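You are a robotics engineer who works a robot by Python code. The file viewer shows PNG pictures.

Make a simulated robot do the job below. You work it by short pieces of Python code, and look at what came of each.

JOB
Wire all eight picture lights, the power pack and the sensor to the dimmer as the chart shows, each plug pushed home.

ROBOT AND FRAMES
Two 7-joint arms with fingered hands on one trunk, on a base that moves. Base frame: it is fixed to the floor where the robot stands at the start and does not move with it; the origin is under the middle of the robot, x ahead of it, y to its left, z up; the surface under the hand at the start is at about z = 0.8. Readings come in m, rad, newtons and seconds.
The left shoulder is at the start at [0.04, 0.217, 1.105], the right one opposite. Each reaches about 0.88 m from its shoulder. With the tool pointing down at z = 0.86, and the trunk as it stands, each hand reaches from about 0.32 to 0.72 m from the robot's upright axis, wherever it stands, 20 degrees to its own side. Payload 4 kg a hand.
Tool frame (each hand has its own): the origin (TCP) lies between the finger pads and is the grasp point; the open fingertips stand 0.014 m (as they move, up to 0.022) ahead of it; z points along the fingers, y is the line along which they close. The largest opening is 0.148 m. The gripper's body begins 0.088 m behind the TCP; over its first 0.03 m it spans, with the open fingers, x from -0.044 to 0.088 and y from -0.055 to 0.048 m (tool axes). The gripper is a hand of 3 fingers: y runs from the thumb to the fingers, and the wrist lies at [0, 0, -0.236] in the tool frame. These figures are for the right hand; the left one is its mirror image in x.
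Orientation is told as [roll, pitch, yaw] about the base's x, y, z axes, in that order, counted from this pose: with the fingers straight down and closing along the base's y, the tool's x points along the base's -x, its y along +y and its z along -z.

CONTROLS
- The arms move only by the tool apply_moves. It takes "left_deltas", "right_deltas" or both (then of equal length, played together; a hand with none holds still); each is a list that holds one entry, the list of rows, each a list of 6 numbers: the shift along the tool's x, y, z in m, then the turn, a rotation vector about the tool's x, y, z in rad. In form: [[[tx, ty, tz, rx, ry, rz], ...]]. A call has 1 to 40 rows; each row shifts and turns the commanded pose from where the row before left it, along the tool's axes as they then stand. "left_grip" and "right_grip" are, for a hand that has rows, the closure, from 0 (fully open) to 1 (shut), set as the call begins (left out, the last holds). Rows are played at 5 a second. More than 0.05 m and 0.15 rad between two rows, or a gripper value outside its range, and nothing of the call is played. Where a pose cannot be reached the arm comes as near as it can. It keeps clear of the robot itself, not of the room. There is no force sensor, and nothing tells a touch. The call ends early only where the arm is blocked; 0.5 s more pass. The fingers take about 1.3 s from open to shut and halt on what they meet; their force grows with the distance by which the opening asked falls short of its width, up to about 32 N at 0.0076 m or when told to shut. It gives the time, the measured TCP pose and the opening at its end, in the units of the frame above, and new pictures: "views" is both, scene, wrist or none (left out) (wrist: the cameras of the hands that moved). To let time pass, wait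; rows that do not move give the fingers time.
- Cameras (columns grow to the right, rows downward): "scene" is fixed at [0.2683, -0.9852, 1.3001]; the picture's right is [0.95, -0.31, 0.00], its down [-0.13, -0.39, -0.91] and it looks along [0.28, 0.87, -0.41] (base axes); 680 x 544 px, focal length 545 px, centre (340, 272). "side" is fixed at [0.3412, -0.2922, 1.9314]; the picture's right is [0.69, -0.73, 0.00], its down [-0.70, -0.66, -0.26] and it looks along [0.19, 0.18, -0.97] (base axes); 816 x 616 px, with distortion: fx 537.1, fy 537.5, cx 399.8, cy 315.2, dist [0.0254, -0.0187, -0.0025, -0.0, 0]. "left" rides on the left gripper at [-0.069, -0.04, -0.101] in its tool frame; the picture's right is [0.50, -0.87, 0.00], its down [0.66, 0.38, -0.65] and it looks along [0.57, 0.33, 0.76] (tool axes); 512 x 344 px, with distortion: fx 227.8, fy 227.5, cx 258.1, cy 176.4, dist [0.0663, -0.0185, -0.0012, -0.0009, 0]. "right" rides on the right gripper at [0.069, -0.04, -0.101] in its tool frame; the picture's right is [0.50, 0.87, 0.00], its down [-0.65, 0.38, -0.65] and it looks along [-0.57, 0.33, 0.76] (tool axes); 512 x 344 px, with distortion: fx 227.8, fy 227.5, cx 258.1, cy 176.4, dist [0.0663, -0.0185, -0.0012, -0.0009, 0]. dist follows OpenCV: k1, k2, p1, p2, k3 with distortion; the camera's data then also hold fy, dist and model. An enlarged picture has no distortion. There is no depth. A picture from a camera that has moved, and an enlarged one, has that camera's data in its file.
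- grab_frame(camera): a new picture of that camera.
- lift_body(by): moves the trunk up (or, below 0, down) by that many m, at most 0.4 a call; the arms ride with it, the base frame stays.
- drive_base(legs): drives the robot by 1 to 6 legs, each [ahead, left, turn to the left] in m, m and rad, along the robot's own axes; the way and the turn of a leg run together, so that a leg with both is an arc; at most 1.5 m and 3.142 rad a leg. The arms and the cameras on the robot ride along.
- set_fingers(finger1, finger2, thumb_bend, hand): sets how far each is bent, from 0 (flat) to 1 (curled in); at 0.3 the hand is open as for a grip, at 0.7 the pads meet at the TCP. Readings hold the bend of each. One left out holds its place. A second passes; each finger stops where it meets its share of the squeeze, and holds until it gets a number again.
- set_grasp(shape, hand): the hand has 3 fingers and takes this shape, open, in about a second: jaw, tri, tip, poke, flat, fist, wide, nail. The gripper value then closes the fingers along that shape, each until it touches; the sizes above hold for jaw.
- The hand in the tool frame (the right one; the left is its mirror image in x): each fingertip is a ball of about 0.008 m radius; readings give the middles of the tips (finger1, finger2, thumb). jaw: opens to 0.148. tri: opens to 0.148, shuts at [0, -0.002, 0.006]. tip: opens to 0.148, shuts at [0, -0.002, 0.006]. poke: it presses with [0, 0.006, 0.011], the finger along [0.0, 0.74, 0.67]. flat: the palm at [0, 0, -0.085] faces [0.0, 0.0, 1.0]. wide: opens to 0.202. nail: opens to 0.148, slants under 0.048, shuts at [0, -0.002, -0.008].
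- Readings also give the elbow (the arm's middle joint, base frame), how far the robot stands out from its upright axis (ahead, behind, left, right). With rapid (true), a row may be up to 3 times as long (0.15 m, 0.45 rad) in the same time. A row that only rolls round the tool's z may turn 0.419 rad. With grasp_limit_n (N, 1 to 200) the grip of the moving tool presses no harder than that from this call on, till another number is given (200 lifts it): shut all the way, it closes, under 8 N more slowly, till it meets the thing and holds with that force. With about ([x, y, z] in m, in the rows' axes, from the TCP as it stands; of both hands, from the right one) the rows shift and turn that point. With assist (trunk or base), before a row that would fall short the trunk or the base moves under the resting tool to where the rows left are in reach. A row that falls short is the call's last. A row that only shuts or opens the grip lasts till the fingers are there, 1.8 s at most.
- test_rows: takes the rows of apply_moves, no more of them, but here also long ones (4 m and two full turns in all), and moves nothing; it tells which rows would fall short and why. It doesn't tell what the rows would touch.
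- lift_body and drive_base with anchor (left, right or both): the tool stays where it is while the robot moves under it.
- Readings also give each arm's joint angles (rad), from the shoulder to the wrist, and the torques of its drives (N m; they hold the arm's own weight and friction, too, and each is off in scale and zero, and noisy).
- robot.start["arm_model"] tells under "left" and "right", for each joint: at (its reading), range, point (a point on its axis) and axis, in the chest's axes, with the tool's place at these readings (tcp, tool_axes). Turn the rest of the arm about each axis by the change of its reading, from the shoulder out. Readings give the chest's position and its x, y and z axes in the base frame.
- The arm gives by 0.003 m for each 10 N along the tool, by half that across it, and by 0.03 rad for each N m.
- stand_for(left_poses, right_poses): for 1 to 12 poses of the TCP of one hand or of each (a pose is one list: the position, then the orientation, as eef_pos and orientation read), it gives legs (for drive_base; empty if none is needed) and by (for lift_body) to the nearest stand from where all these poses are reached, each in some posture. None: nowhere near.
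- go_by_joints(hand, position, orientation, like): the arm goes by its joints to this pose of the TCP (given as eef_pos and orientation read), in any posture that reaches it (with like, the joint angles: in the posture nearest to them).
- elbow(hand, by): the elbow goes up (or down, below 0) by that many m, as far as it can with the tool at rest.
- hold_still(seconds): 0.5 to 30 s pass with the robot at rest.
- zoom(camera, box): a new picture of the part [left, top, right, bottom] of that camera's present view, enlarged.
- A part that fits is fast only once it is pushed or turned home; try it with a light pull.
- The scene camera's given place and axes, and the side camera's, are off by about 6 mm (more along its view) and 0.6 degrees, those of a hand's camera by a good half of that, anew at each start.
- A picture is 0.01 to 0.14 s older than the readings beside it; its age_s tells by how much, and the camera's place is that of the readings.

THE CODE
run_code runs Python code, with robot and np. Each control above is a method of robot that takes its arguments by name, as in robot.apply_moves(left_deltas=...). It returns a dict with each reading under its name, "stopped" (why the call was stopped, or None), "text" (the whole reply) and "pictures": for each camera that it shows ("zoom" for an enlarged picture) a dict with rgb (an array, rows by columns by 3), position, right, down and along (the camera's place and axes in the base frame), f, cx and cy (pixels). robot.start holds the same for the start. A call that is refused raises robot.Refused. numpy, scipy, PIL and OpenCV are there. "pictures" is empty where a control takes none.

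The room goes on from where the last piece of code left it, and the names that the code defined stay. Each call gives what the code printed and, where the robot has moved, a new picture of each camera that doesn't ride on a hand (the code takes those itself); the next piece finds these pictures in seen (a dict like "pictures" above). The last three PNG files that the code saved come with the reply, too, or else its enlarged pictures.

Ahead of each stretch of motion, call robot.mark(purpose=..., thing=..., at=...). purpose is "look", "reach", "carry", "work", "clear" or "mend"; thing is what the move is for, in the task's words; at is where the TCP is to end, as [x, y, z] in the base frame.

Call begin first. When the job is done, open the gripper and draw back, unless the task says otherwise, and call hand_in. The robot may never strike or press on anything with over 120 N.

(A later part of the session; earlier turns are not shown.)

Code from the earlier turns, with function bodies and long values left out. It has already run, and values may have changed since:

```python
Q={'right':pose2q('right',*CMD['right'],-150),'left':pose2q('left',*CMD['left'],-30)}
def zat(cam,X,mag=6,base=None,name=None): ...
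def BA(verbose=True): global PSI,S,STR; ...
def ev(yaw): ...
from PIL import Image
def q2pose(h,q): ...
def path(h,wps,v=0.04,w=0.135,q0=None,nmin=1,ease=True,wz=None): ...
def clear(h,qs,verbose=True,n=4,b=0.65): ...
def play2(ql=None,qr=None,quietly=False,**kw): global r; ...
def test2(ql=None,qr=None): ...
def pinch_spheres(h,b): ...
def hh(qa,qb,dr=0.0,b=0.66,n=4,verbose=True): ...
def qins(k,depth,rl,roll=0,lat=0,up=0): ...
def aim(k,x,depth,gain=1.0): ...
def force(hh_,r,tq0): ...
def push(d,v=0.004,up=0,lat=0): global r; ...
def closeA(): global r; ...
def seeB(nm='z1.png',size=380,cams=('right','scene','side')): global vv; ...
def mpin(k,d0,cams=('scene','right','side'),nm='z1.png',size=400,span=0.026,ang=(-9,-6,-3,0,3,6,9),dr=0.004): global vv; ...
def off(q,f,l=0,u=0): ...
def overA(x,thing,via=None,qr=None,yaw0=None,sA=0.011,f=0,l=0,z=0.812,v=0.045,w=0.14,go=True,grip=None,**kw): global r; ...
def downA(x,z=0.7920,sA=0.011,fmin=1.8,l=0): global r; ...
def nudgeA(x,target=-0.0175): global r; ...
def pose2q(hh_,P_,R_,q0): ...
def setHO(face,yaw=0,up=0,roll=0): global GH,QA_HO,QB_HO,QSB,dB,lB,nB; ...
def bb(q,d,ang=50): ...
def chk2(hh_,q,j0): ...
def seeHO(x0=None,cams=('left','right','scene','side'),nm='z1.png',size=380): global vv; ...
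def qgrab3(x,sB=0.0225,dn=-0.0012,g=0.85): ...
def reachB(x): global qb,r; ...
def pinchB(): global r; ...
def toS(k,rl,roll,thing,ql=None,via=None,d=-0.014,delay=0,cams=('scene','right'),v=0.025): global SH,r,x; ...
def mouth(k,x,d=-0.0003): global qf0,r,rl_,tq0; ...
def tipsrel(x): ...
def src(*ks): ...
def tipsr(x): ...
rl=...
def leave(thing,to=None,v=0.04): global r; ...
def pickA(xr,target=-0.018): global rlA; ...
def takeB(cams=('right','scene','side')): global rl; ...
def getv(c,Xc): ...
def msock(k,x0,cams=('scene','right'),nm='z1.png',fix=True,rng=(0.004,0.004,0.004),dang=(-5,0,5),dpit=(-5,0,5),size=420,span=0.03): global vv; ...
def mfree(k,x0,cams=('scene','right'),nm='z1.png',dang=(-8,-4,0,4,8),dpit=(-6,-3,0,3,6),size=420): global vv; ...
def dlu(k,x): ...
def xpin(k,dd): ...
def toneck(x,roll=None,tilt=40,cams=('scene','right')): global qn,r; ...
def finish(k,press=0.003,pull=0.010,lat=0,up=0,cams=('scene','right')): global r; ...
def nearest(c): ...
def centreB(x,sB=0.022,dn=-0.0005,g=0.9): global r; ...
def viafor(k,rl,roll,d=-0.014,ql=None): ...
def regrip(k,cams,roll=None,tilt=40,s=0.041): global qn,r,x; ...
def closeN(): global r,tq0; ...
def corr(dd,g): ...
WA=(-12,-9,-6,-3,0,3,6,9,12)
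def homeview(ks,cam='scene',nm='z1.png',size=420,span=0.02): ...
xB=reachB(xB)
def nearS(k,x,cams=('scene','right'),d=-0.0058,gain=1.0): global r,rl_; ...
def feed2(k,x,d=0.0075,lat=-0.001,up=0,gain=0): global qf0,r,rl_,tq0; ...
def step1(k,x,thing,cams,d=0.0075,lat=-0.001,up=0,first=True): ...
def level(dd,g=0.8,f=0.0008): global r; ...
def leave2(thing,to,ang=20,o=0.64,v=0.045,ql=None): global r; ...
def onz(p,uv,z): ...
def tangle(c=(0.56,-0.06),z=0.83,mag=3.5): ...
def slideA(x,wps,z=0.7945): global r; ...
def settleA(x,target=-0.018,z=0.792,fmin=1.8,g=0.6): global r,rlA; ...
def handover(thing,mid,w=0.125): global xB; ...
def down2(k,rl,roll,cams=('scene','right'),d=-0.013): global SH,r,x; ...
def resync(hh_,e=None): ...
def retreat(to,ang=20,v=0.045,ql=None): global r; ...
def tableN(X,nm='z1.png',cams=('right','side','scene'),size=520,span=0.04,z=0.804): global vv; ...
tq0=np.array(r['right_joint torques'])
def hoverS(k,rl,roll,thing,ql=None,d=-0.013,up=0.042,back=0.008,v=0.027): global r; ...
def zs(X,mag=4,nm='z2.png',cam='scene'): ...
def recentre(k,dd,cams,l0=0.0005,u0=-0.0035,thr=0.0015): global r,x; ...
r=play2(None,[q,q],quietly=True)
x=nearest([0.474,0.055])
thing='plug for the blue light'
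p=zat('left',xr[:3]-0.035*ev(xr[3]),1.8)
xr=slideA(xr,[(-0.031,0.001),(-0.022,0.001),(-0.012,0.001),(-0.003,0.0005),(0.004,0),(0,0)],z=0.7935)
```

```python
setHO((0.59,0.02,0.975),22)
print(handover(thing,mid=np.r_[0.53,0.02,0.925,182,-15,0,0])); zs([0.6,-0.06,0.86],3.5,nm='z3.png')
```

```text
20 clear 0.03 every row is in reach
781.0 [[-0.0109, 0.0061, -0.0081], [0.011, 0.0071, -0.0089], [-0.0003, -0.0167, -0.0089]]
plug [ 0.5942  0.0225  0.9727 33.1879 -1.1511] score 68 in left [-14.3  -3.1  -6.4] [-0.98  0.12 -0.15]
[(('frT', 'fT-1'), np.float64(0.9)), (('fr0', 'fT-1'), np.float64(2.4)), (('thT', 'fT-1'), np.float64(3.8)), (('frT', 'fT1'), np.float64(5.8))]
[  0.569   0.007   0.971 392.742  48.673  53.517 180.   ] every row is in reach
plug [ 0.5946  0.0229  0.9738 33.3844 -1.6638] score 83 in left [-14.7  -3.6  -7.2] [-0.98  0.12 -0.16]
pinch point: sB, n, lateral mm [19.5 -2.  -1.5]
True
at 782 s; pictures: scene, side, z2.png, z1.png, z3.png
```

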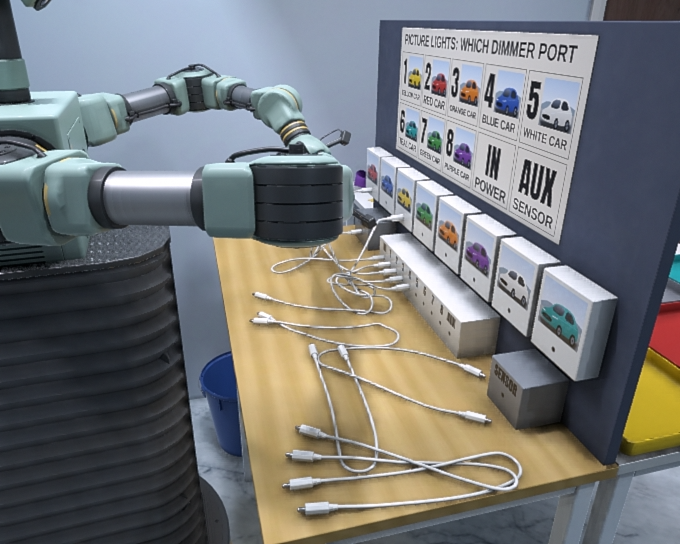

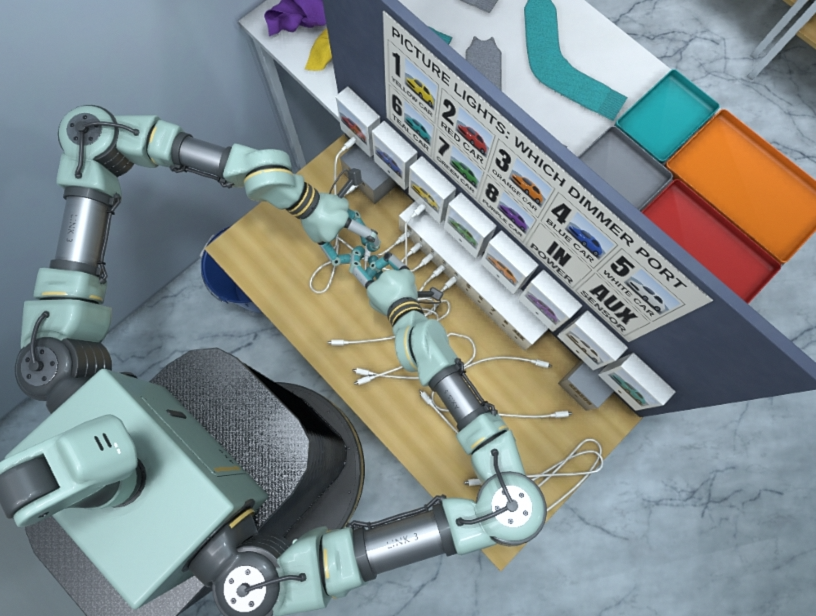

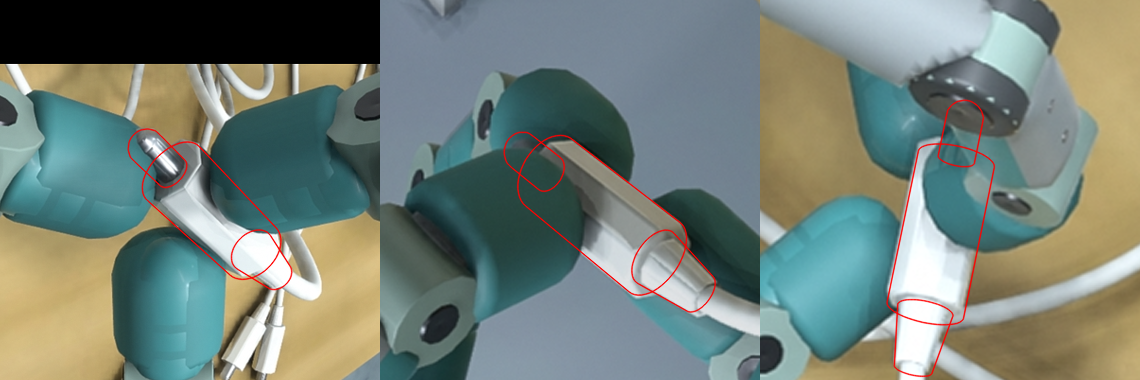

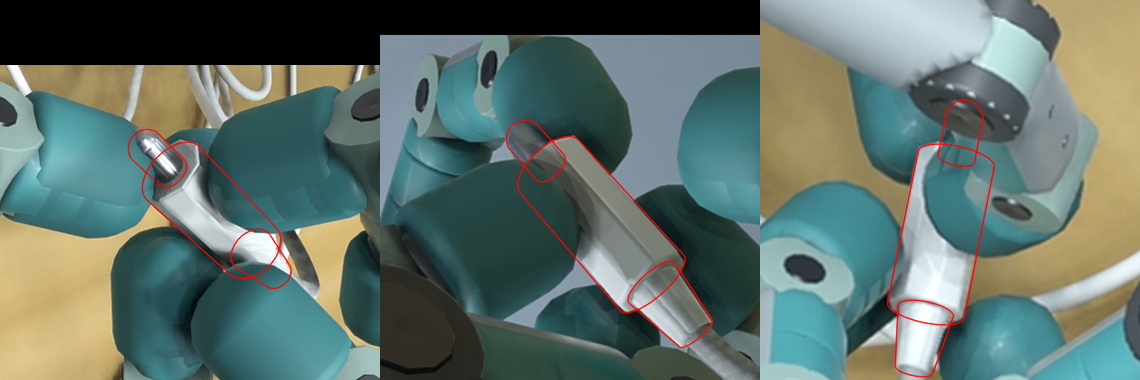

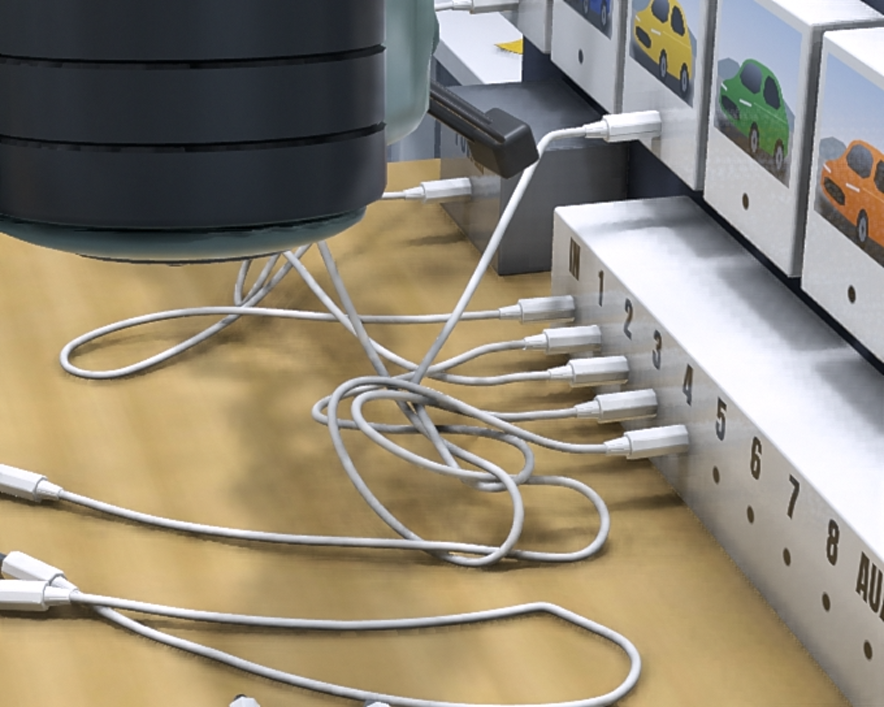

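```python
ok=centreB(xB)
if ok and takeB(cams=('right','left','side')):
    k='blue'
    for roll in (16,24,30,38):
        q=qins(k,-0.014,rl,roll); print(roll,q.round(3),chk2('right',q,r['right_joint angles']),chk2('right',off(q,0.025),r['right_joint angles'])); clear('right',[q,off(q,0.02)],n=3)
    print(S['blue'],S['yellow'],S['red'])
```

```text
pinch point: sB, n, lateral mm [19.5 -2.  -1.5]
pinch point: sB, n, lateral mm [21.1 -1.1 -1.7]
[0.67, 0.64, 1.0] [[0.0102, 0.0055, 0.0078], [-0.0151, 0.007, 0.0098]] sep 0.0253
788.1 [[0.0087, 0.002, 0.0077], [-0.0152, 0.0072, 0.0093]]
score 60 21 in pinch [ -4.1 -14.4  28.1] [-0.013 -0.638  0.77 ] tilt 50.4
s 20.4 n -2.1
16 [  0.696   0.118   0.919 356.25   50.144  16.    180.   ] ok(j2 0.23) ok(j2 0.21)
clear [('f20', 'lights', 25), ('f10', 'lights', 26), ('thumbk', 'lights', 27)]
24 [  0.696   0.119   0.919 356.21   50.029  24.    180.   ] ok(j5 0.19) ok(j5 0.25)
clear [('f20', 'lights', 25), ('f10', 'lights', 26), ('thumbk', 'lights', 27)]
30 [  0.696   0.119   0.918 356.167  49.933  30.    180.   ] ok(j5 0.11) ok(j5 0.15)
clear [('f20', 'lights', 25), ('f10', 'lights', 26), ('thumbk', 'lights', 27)]
38 [  0.696   0.12    0.918 356.084  49.785  38.    180.   ] ok(j5 0.03) ok(j5 0.04)
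clear [('f20', 'lights', 25), ('f10', 'lights', 26), ('thumbk', 'lights', 27)]
[0.7406 0.1188 0.9224] [0.7351 0.0141 0.9224] [0.7461 0.2236 0.9224]
at 788 s; pictures: scene, side, z1.png
```

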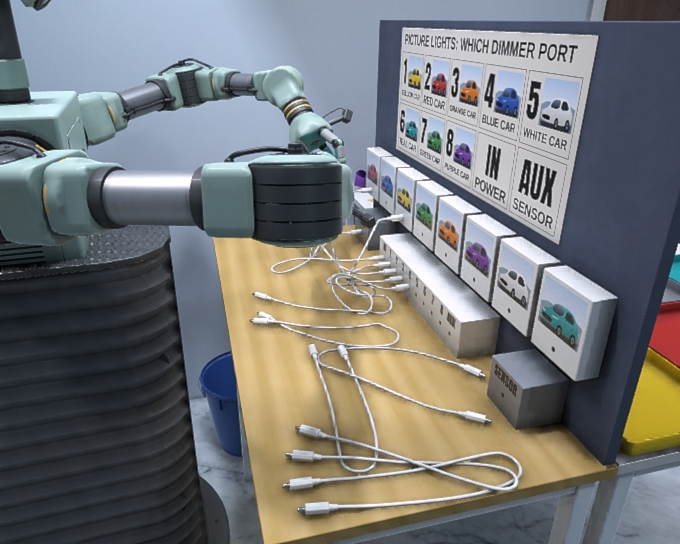

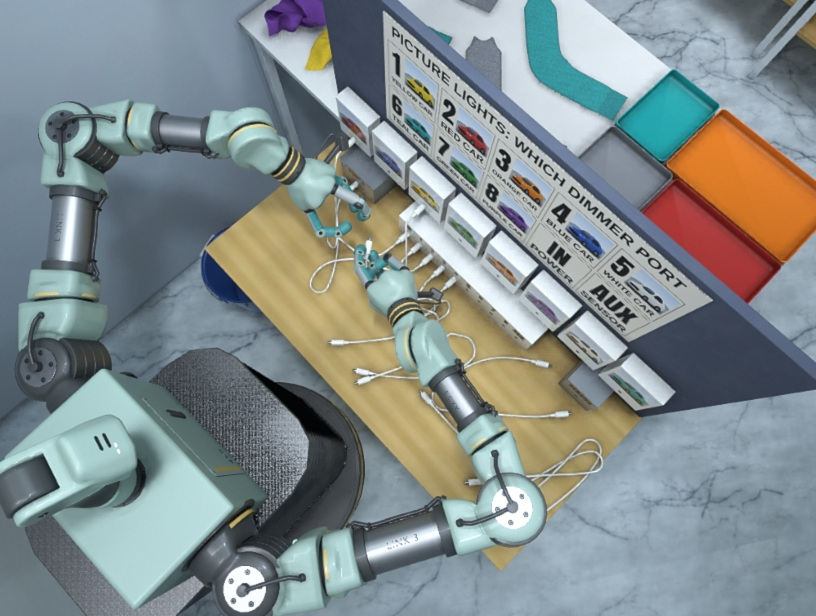

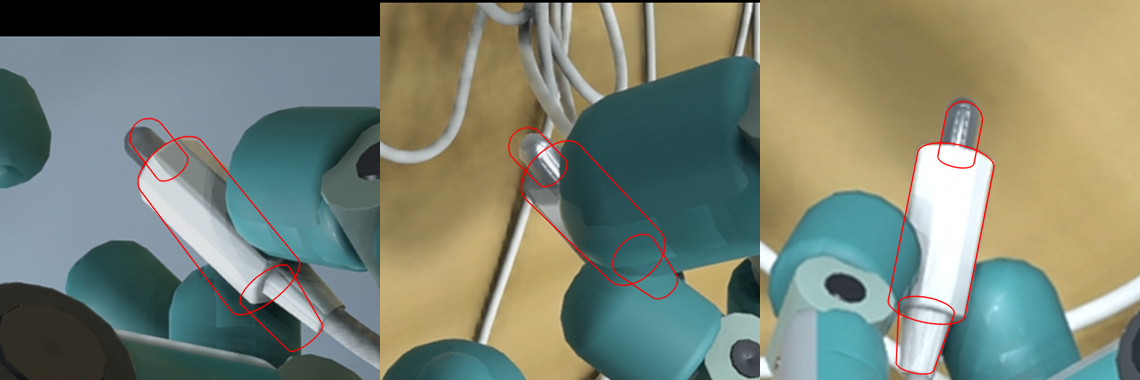

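```python
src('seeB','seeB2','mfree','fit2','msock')
rl0=rl; rl=seeB(cams=('right','side')); print(rl)
```

```text
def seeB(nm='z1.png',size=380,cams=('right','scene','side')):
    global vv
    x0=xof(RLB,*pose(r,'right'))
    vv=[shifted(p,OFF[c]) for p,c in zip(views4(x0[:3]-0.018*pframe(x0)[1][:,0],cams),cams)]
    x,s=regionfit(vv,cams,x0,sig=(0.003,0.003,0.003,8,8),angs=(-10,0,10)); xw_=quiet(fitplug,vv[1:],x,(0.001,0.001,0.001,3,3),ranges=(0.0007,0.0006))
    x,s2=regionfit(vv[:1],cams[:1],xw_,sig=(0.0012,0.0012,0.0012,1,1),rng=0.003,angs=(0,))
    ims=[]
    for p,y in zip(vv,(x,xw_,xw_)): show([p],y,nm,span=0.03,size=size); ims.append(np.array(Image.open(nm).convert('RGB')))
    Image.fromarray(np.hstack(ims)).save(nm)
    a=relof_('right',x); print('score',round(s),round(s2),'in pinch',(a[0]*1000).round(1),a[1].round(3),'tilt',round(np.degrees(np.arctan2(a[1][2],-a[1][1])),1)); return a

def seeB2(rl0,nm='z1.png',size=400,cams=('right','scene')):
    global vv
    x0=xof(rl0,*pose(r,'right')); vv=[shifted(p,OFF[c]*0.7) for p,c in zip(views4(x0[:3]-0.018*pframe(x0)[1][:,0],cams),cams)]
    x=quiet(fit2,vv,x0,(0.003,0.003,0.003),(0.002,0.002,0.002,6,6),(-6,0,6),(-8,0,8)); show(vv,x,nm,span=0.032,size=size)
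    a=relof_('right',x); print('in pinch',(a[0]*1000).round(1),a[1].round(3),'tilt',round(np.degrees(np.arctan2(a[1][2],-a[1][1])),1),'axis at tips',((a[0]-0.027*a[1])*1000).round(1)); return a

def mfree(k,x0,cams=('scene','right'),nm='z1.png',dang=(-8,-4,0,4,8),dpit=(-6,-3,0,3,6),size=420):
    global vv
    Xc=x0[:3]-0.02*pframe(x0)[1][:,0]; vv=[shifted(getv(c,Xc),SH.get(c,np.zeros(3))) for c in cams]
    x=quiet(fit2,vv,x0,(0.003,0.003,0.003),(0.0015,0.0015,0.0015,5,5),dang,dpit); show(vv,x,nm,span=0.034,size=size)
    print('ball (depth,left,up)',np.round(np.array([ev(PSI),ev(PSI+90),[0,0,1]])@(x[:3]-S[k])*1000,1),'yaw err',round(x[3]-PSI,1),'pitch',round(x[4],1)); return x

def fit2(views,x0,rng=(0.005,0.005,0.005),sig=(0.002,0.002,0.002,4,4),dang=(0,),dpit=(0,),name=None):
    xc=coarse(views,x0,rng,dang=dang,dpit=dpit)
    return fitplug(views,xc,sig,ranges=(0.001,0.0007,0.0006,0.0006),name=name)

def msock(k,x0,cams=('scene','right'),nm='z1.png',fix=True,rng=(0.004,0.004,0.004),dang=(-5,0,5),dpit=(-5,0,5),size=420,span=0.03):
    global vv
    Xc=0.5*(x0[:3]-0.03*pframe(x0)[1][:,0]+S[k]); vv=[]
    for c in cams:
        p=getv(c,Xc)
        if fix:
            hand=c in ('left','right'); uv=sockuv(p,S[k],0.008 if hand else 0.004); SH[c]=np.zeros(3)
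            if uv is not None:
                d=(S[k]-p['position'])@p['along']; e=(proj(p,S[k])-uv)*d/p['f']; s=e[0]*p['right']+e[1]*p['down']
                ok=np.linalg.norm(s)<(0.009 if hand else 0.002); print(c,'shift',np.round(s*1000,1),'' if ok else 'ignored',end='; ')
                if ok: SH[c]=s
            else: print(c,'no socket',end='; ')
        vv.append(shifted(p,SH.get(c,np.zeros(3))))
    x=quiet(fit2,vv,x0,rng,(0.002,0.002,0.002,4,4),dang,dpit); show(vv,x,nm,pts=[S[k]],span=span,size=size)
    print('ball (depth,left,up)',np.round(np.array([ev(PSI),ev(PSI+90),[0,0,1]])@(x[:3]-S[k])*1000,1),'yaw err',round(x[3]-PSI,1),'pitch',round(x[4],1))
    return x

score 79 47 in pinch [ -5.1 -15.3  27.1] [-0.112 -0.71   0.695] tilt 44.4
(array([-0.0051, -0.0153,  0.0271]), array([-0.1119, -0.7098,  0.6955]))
at 788 s; pictures: z1.png
```

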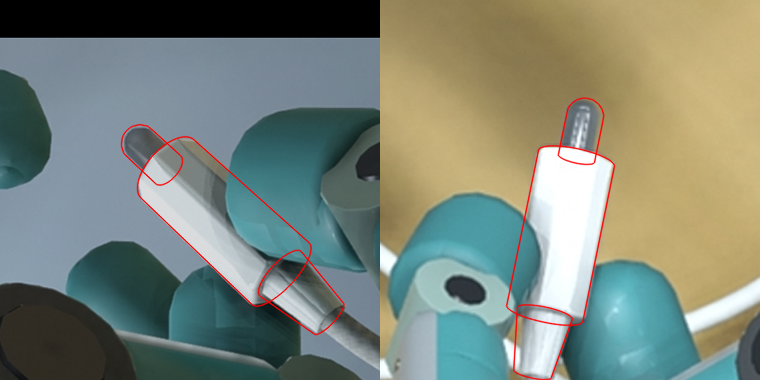

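```python
def nbclear(qs,keys,b=0.67,n=3,L=0.075):
    best={}
    for q in qs:
        p,R=q2pose('right',q)
        for nm,c,rad in pinch_spheres('right',b):
            X=p+R@c
            for kk in keys:
                t=np.clip(-(X-S[kk])@ev(PSI),0,L); d=np.linalg.norm(X-(S[kk]-t*ev(PSI)))-rad-0.006
                if d<best.get((nm,kk),9): best[nm,kk]=d
    o=sorted(best.items(),key=lambda t:t[1])[:n]; print('neigh',[(a,int(d*1000)) for a,d in o]); return o[0][1]
QL=np.r_[0.44,0.24,1.0,185,0,0,0]
for roll in (10,16,24):
    q=qins(k,-0.014,rl,roll); print(roll,q.round(3),chk2('right',q,r['right_joint angles']),chk2('right',off(q,0.025),r['right_joint angles'])); nbclear([q,off(q,0.02)],['yellow','red']); hh([QL],[q])
roll=18; ql=path('left',[QL],v=0.035,w=0.13); via=viafor(k,rl,roll,ql=ql); print(via)
qr=path('right',list(via)+[qins(k,-0.034,rl,roll,up=0.012),qins(k,-0.014,rl,roll)],v=0.025,w=0.1); nbclear(qr,['yellow','red'])
```

```text
10 [  0.695   0.12    0.921 350.482  43.281  10.    180.   ] ok(j2 0.13) ok(j2 0.11)
neigh [(('f11', 'yellow'), 38), (('f21', 'red'), 42), (('f12', 'yellow'), 47)]
[]
16 [  0.695   0.12    0.921 350.321  42.568  16.    180.   ] ok(j2 0.20) ok(j2 0.17)
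neigh [(('f11', 'yellow'), 36), (('f12', 'yellow'), 43), (('f21', 'red'), 47)]
[]
24 [  0.695   0.12    0.921 349.971  41.545  24.    180.   ] ok(j2 0.25) ok(j2 0.24)
neigh [(('f11', 'yellow'), 36), (('f12', 'yellow'), 40), (('cam', 'yellow'), 51)]
[]
via 0 0 0
[array([  0.6149,   0.0704,   0.9609, 371.4957,  45.4973,  35.7585, 180.    ])]
neigh [(('f11', 'yellow'), 42), (('f10', 'yellow'), 50), (('f12', 'yellow'), 50)]
at 788 s; pictures: scene, side
```

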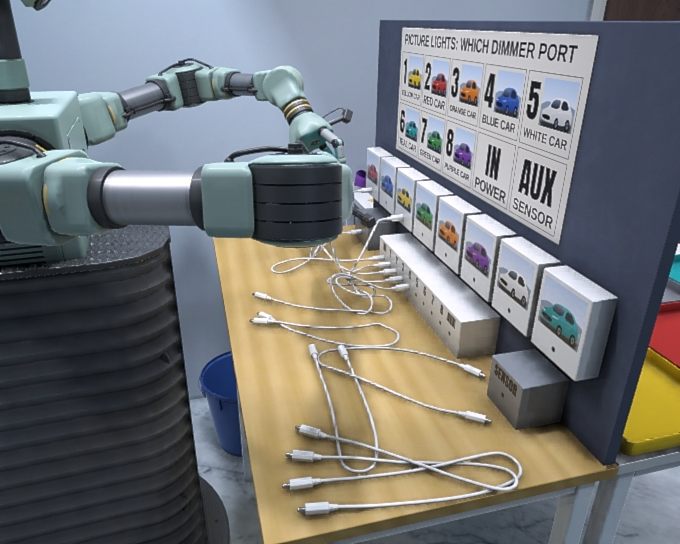

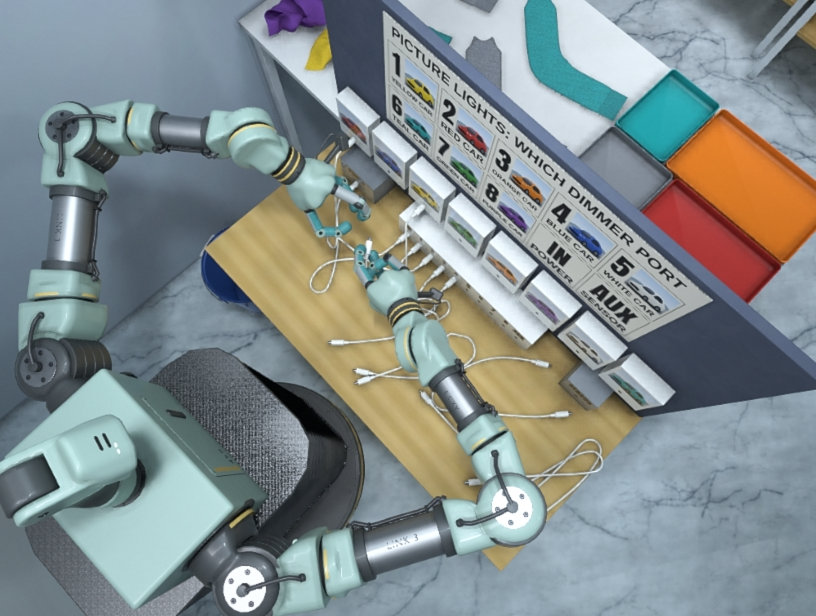

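```python
CAMS=('scene','right','side')
x=toS(k,rl,roll,thing,ql=ql,via=via,cams=CAMS,delay=2); zs([0.62,0.0,0.87],3.2)
```

```text
clear [('thumbk', 'lights', 40), ('f20', 'lights', 42)]
15 hands 0.03 every row is in reach
791.7 [[0.0085, 0.0009, 0.0066], [-0.0139, 0.0076, 0.0103]]
scene shift [ 0.2 -0.2 -0.2] ; right shift [ 0.2 -0.3 -0.2] ; side shift [-0.2 -0.1 -0.1] ; ball (depth,left,up) [-12.5   1.8   0.7] yaw err -0.4 pitch -5.8
at 792 s; pictures: scene, side, z1.png, z2.png
```

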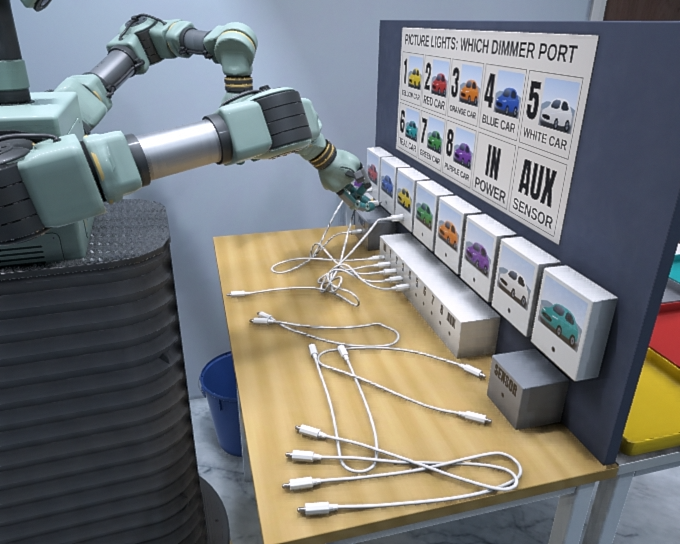

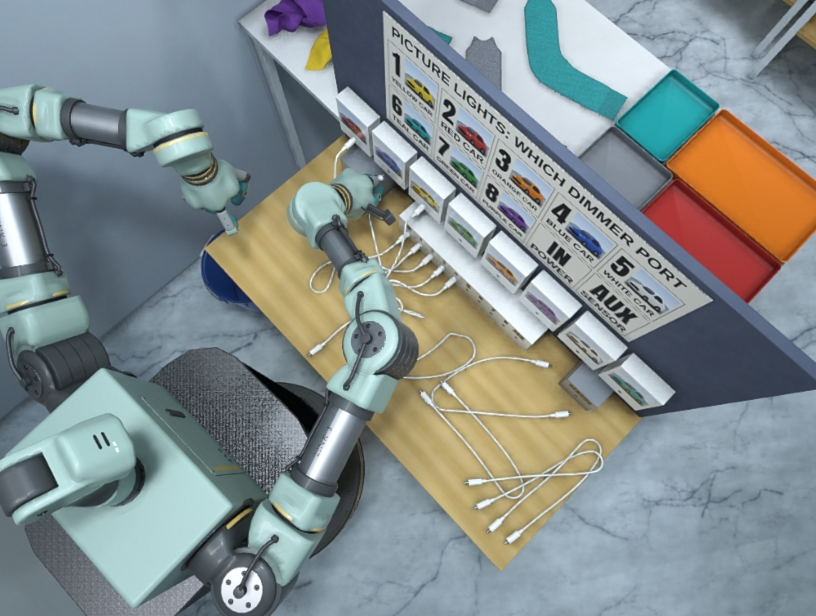

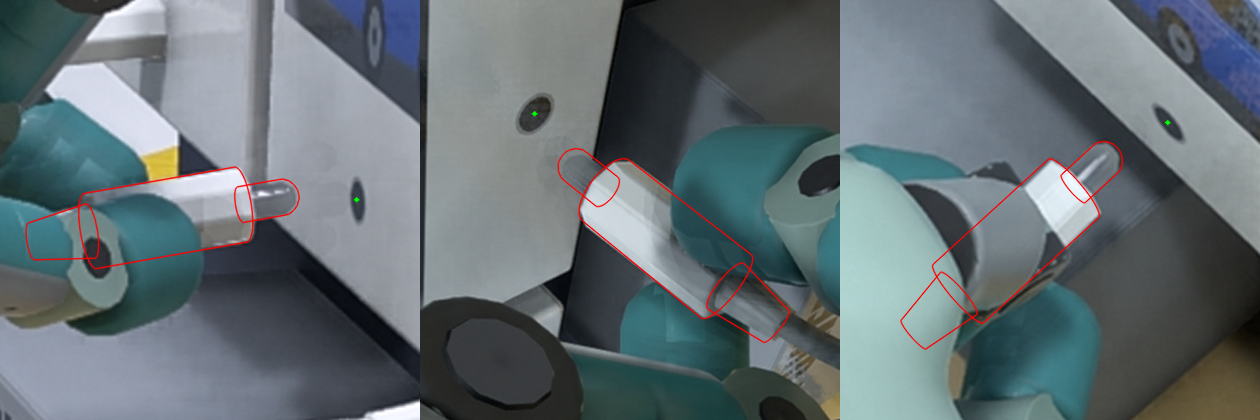

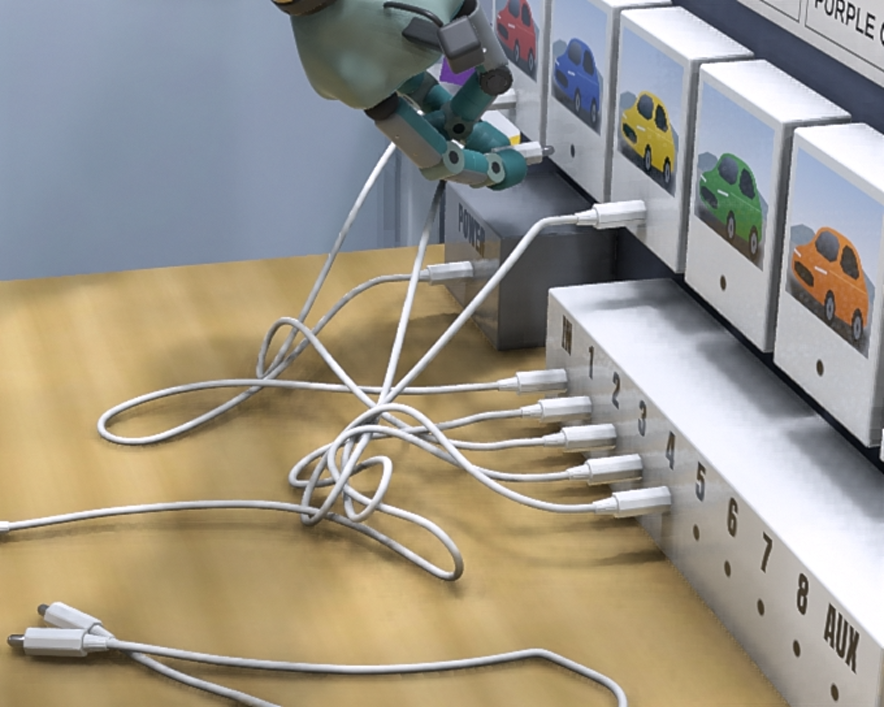

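```python
qa=aim(k,x,-0.0065)[0]; t=test2(None,[qa,off(qa,0.015)]); print(t[:120])
if 'every row' in t: x,dd=step1(k,x,thing,CAMS,d=0.008)
```

```text
every row is in reach
scene shift [ 0.2 -0.2 -0.2] ; right shift [ 2.3 -1.6 -0.7] ; side shift [-0. -0. -0.] ; ball (depth,left,up) [-5.7 -1.6  0.7] yaw err 4.2 pitch -0.0
scene shift [ 0.2 -0.2 -0.2] ; right shift [ 1.6 -0.8  0. ] ; side shift [-0.1 -0.2 -0. ] ; ball (depth,left,up) [-5.7  0.9  1. ] yaw err 1.8 pitch -0.2
[[0.007, 0.0016, 0.0061], [-0.014, 0.0104, 0.0103]] F [ 4.4  0.5 -0.9]
depth 1.4 mm (home 6.8) yaw err 2.1 pitch -6.0
at 796 s; pictures: scene, side, z2.png, z1.png
```

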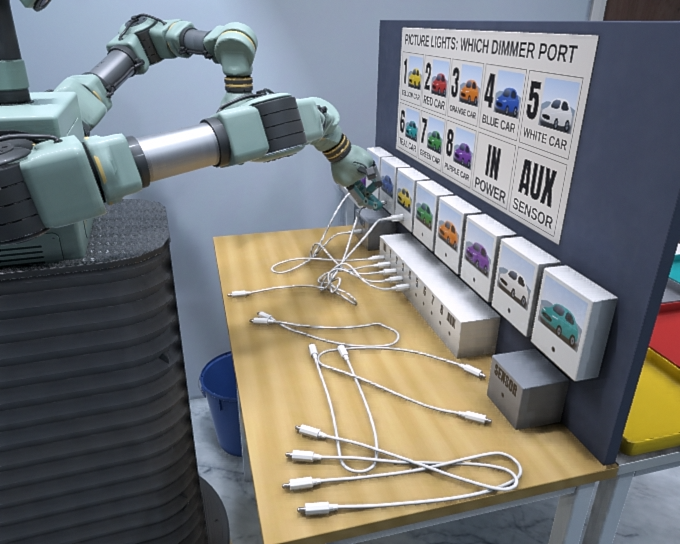

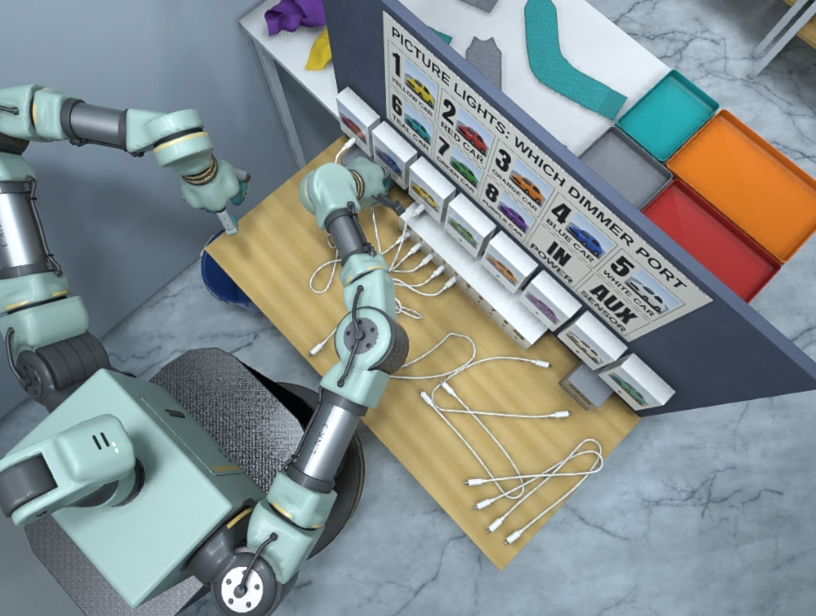

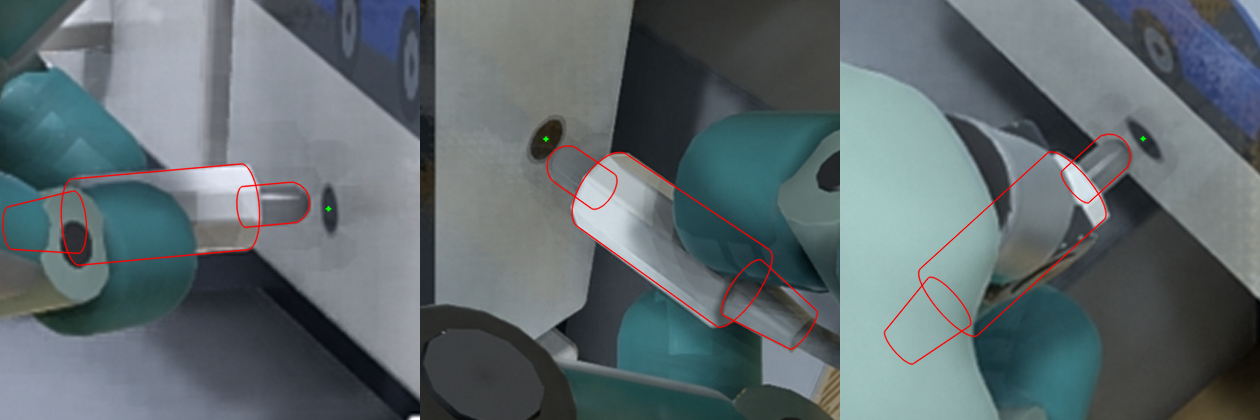

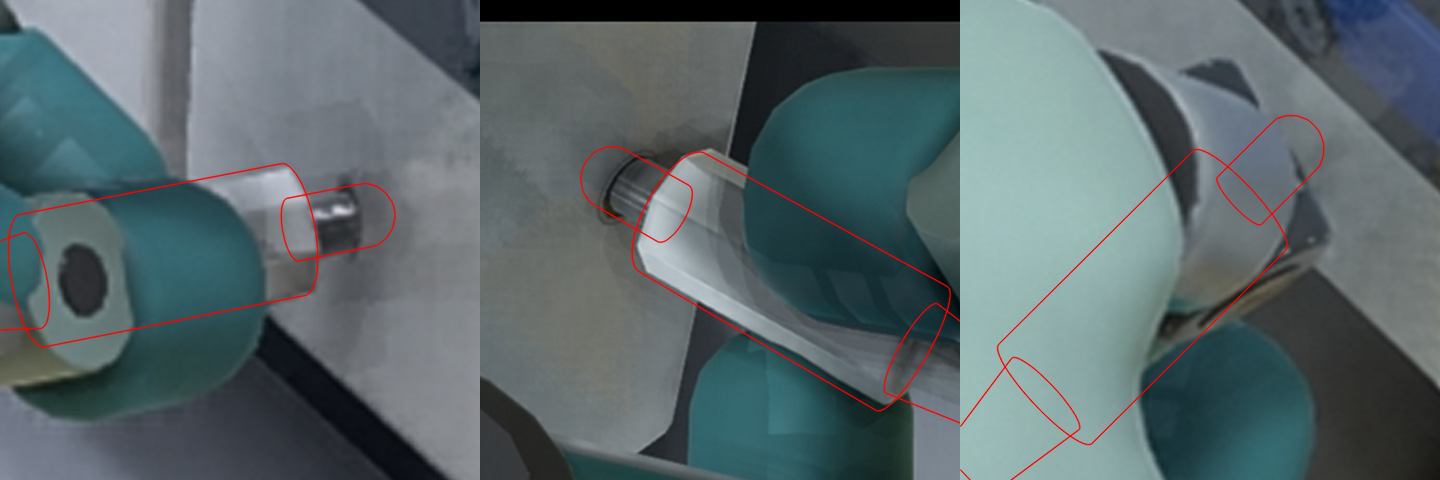

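```python
CAMS=('scene','right'); level(dd,g=0.9,f=0.001); print(r['right_fingertips'][:2],force('right',r,tq0)); dd=mpin(k,0.0015,cams=CAMS,size=480,span=0.022,dr=0.002)
```

```text
[[0.007, 0.0016, 0.0061], [-0.014, 0.0104, 0.0103]] [1.7 1.  1.8]
depth 1.0 mm (home 6.8) yaw err 4.0 pitch -7.8
at 796 s; pictures: scene, side, z1.png
```

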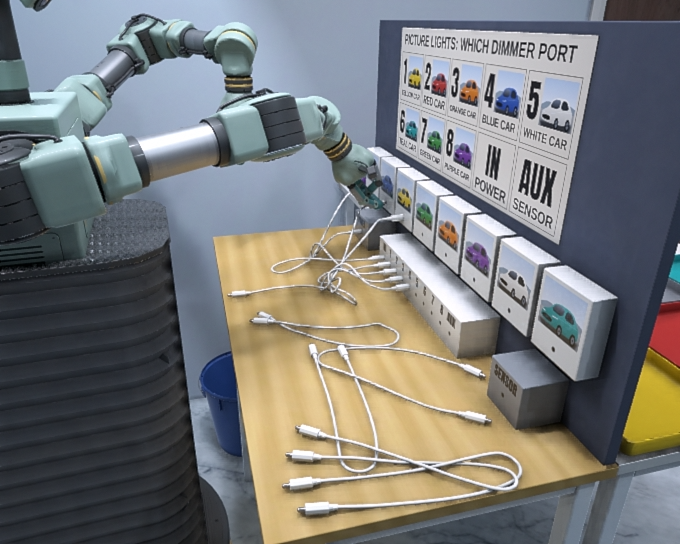

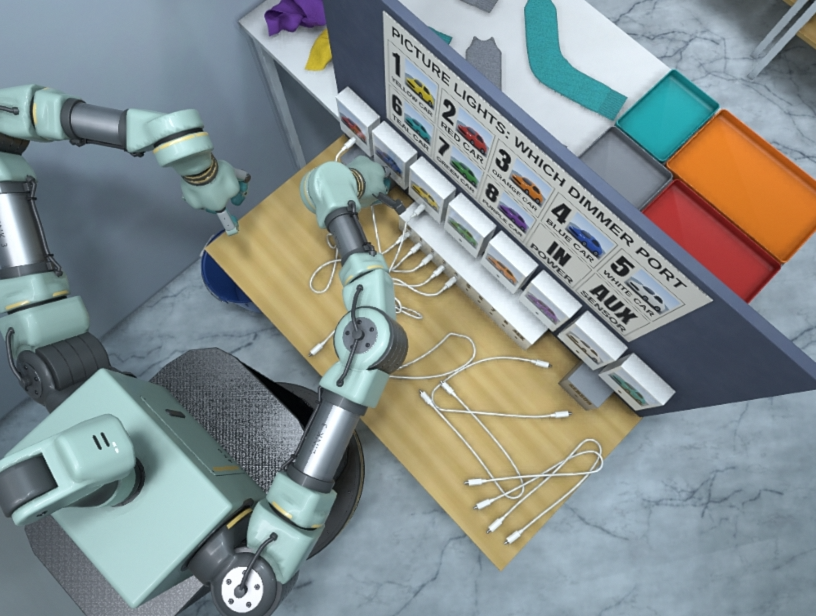

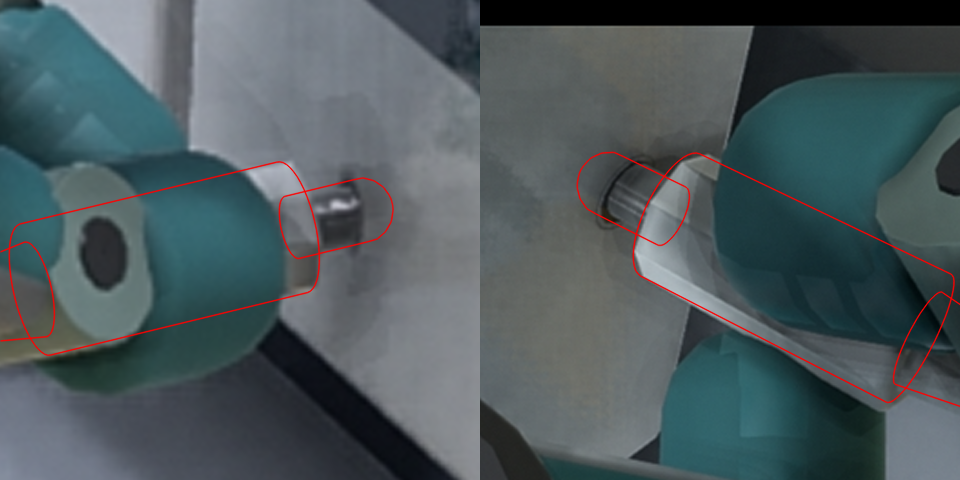

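```python
dd=regrip(k,CAMS,roll=16,tilt=36); print(dd)
```

```text
depth 2.5 mm (home 6.8) yaw err 3.4 pitch -7.2
clear [('thumbk', 'lights', 13), ('f10', 'lights', 25)]
depth 1.9 mm (home 6.8) yaw err 2.5 pitch -7.5
tips in plug frame (s from face, left, up) [[39.3, -16.4, -6.2], [36.9, 18.3, 2.6], [77.1, -4.2, 27.2]]
err [ 4.8 -3.1  3.2]
(np.float64(0.0019152655485038482), np.float64(2.5022015499145676), np.float64(-7.526830215501491))
at 799 s; pictures: scene, side, z2.png, z1.png
```

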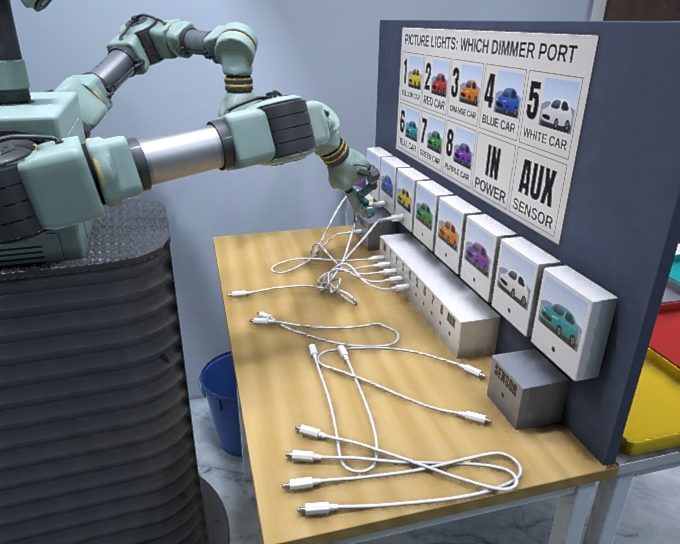

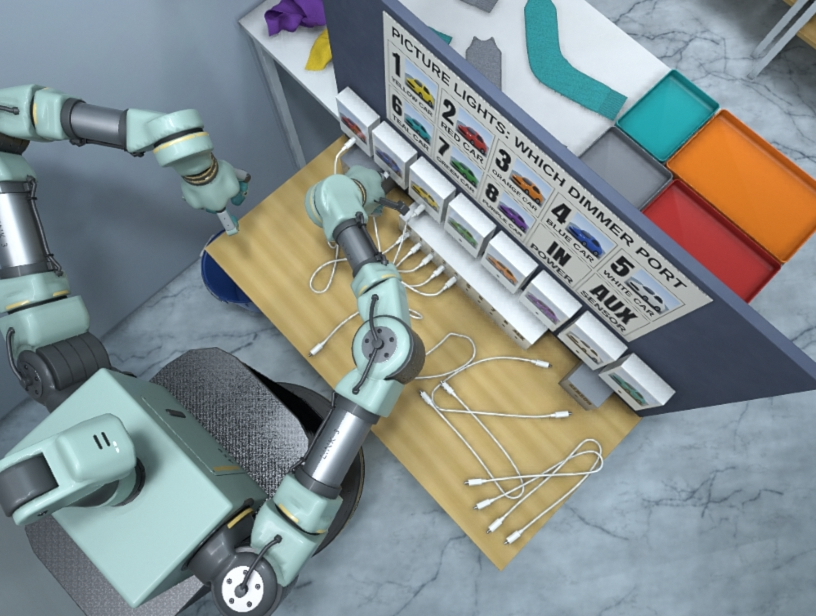

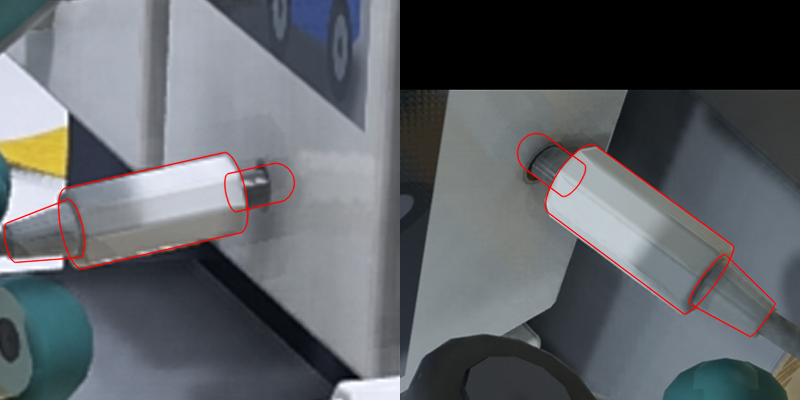

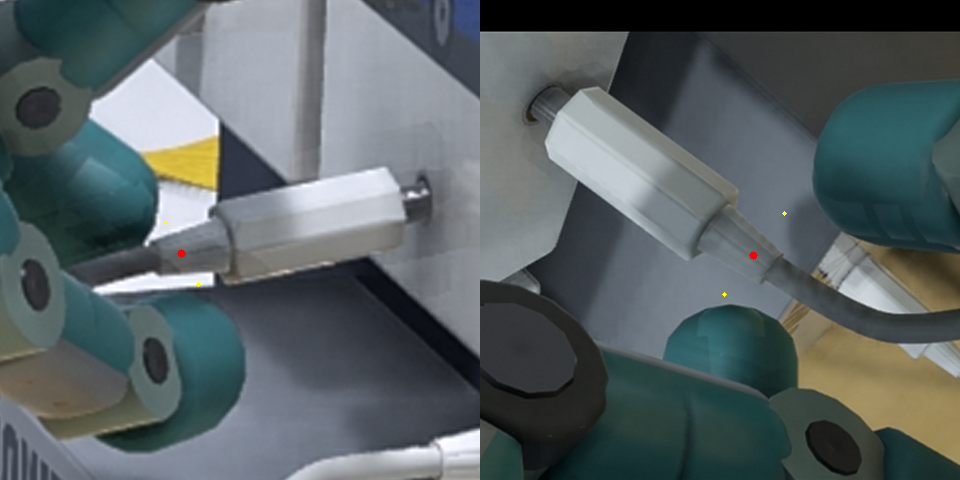

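```python
closeN(); q=Q['right'].copy(); r=play2(None,[off(q,0.0005,0.0006,0.0022),off(q,0.0015,0.0012,0.0044),off(q,0.004,0.0012,0.0047),off(q,0.0065,0.0012,0.0047),off(q,0.0065,0.0012,0.0047)]); print(r['right_fingertips'][:2],force('right',r,tq0)); dd=mpin(k,0.003,cams=CAMS,dr=0.003,ang=WA)
```

```text
[[0.0088, 0.0021, 0.0068], [-0.008, 0.0036, 0.0071]] [ 4.1 -0.   0.5]
right t 801.4 rows 5 err [ 0.8 -2.3  3.3] [-12.   6.   3.] q [ 1.72 -0.15 -1.8   1.07 -2.23  1.22  1.2 ] [0.69, 0.69, 1.0]
[[0.0087, 0.0062, 0.0062], [-0.0084, 0.0043, 0.005]] [7.1 0.6 1.5]
depth 2.2 mm (home 6.8) yaw err 6.2 pitch 4.3
at 801 s; pictures: scene, side, z1.png
```

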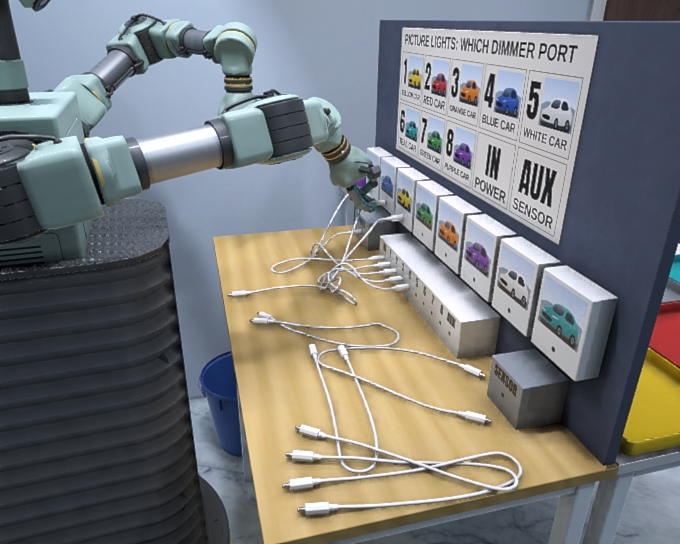

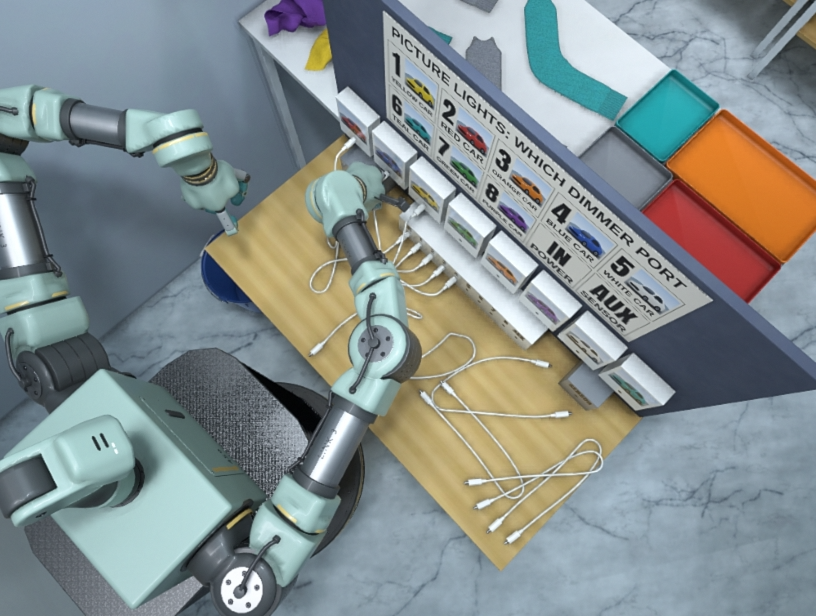

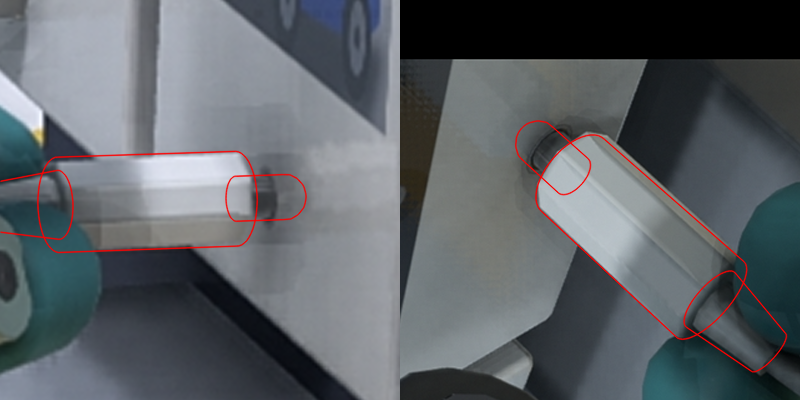

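```python
push(0.003,v=0.002,**corr(dd,0.55)); dd=mpin(k,0.004,cams=CAMS,dr=0.003,ang=WA)
```

```text
right t 802.5 rows 3 err [-1.8 -1.2  2.6] [-14.   4.   4.] q [ 1.72 -0.16 -1.8   1.04 -2.23  1.21  1.18] [0.67, 0.67, 1.0]
[[0.0102, 0.0057, 0.009], [-0.0094, 0.0055, 0.0095]] F [10.9 -0.5  1.6]
depth 6.4 mm (home 6.8) yaw err -1.5 pitch -5.0
at 802 s; pictures: scene, side, z1.png
```

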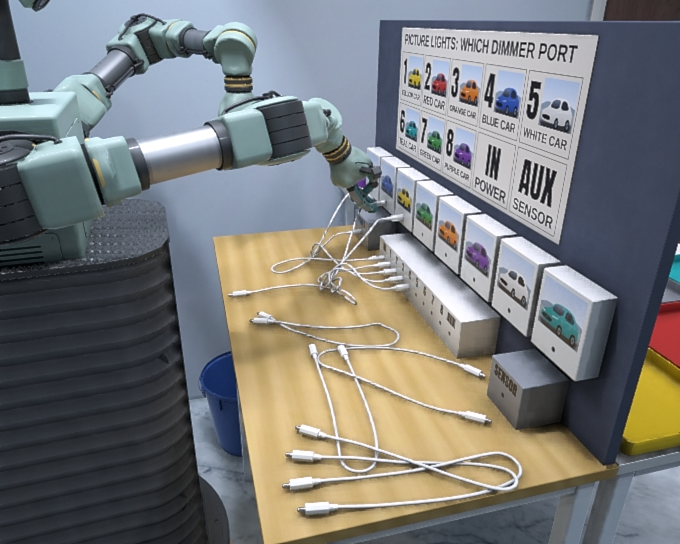

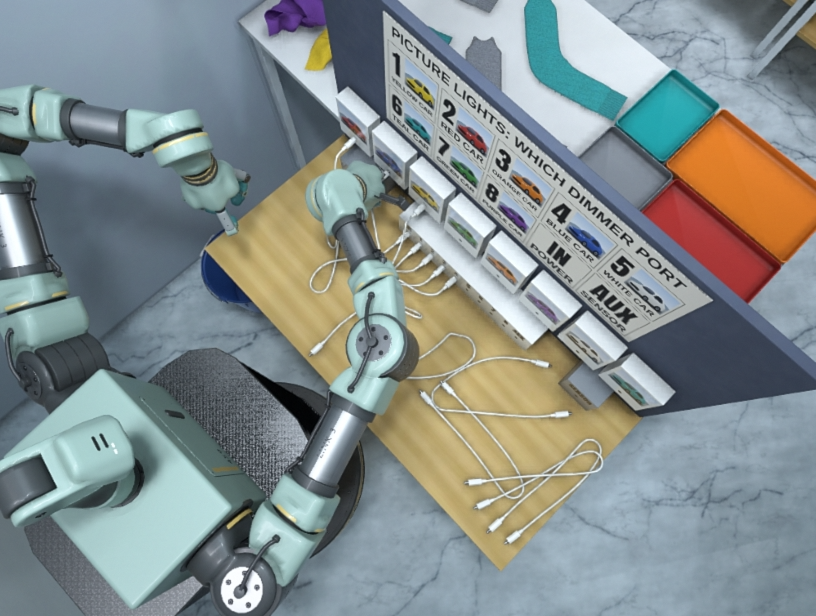

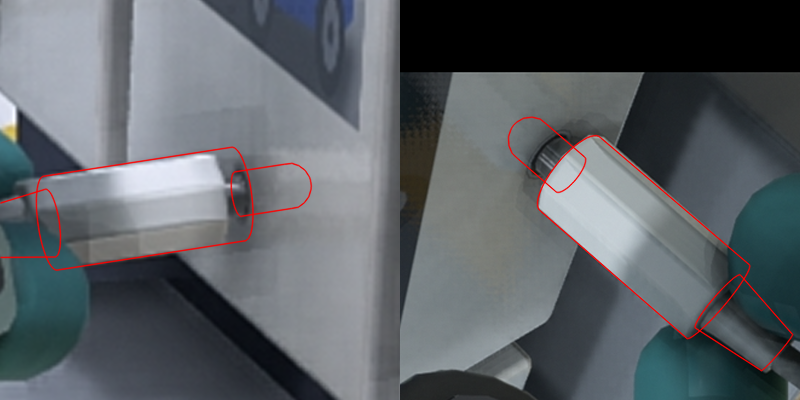

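```python
push(0.003,v=0.002,up=0.0008); dd=mpin(k,0.005,cams=CAMS,dr=0.003,ang=WA)
```

```text
right t 803.8 rows 3 err [ 1.  -2.4  1.5] [-8.  7.  5.] q [ 1.71 -0.16 -1.8   1.02 -2.23  1.21  1.18] [0.68, 0.7, 1.0]
[[0.0091, 0.0096, 0.006], [-0.0072, 0.0082, 0.0053]] F [ 3.2 -1.6  2.8]
depth 7.6 mm (home 6.8) yaw err 3.5 pitch 3.4
at 804 s; pictures: scene, side, z1.png
```

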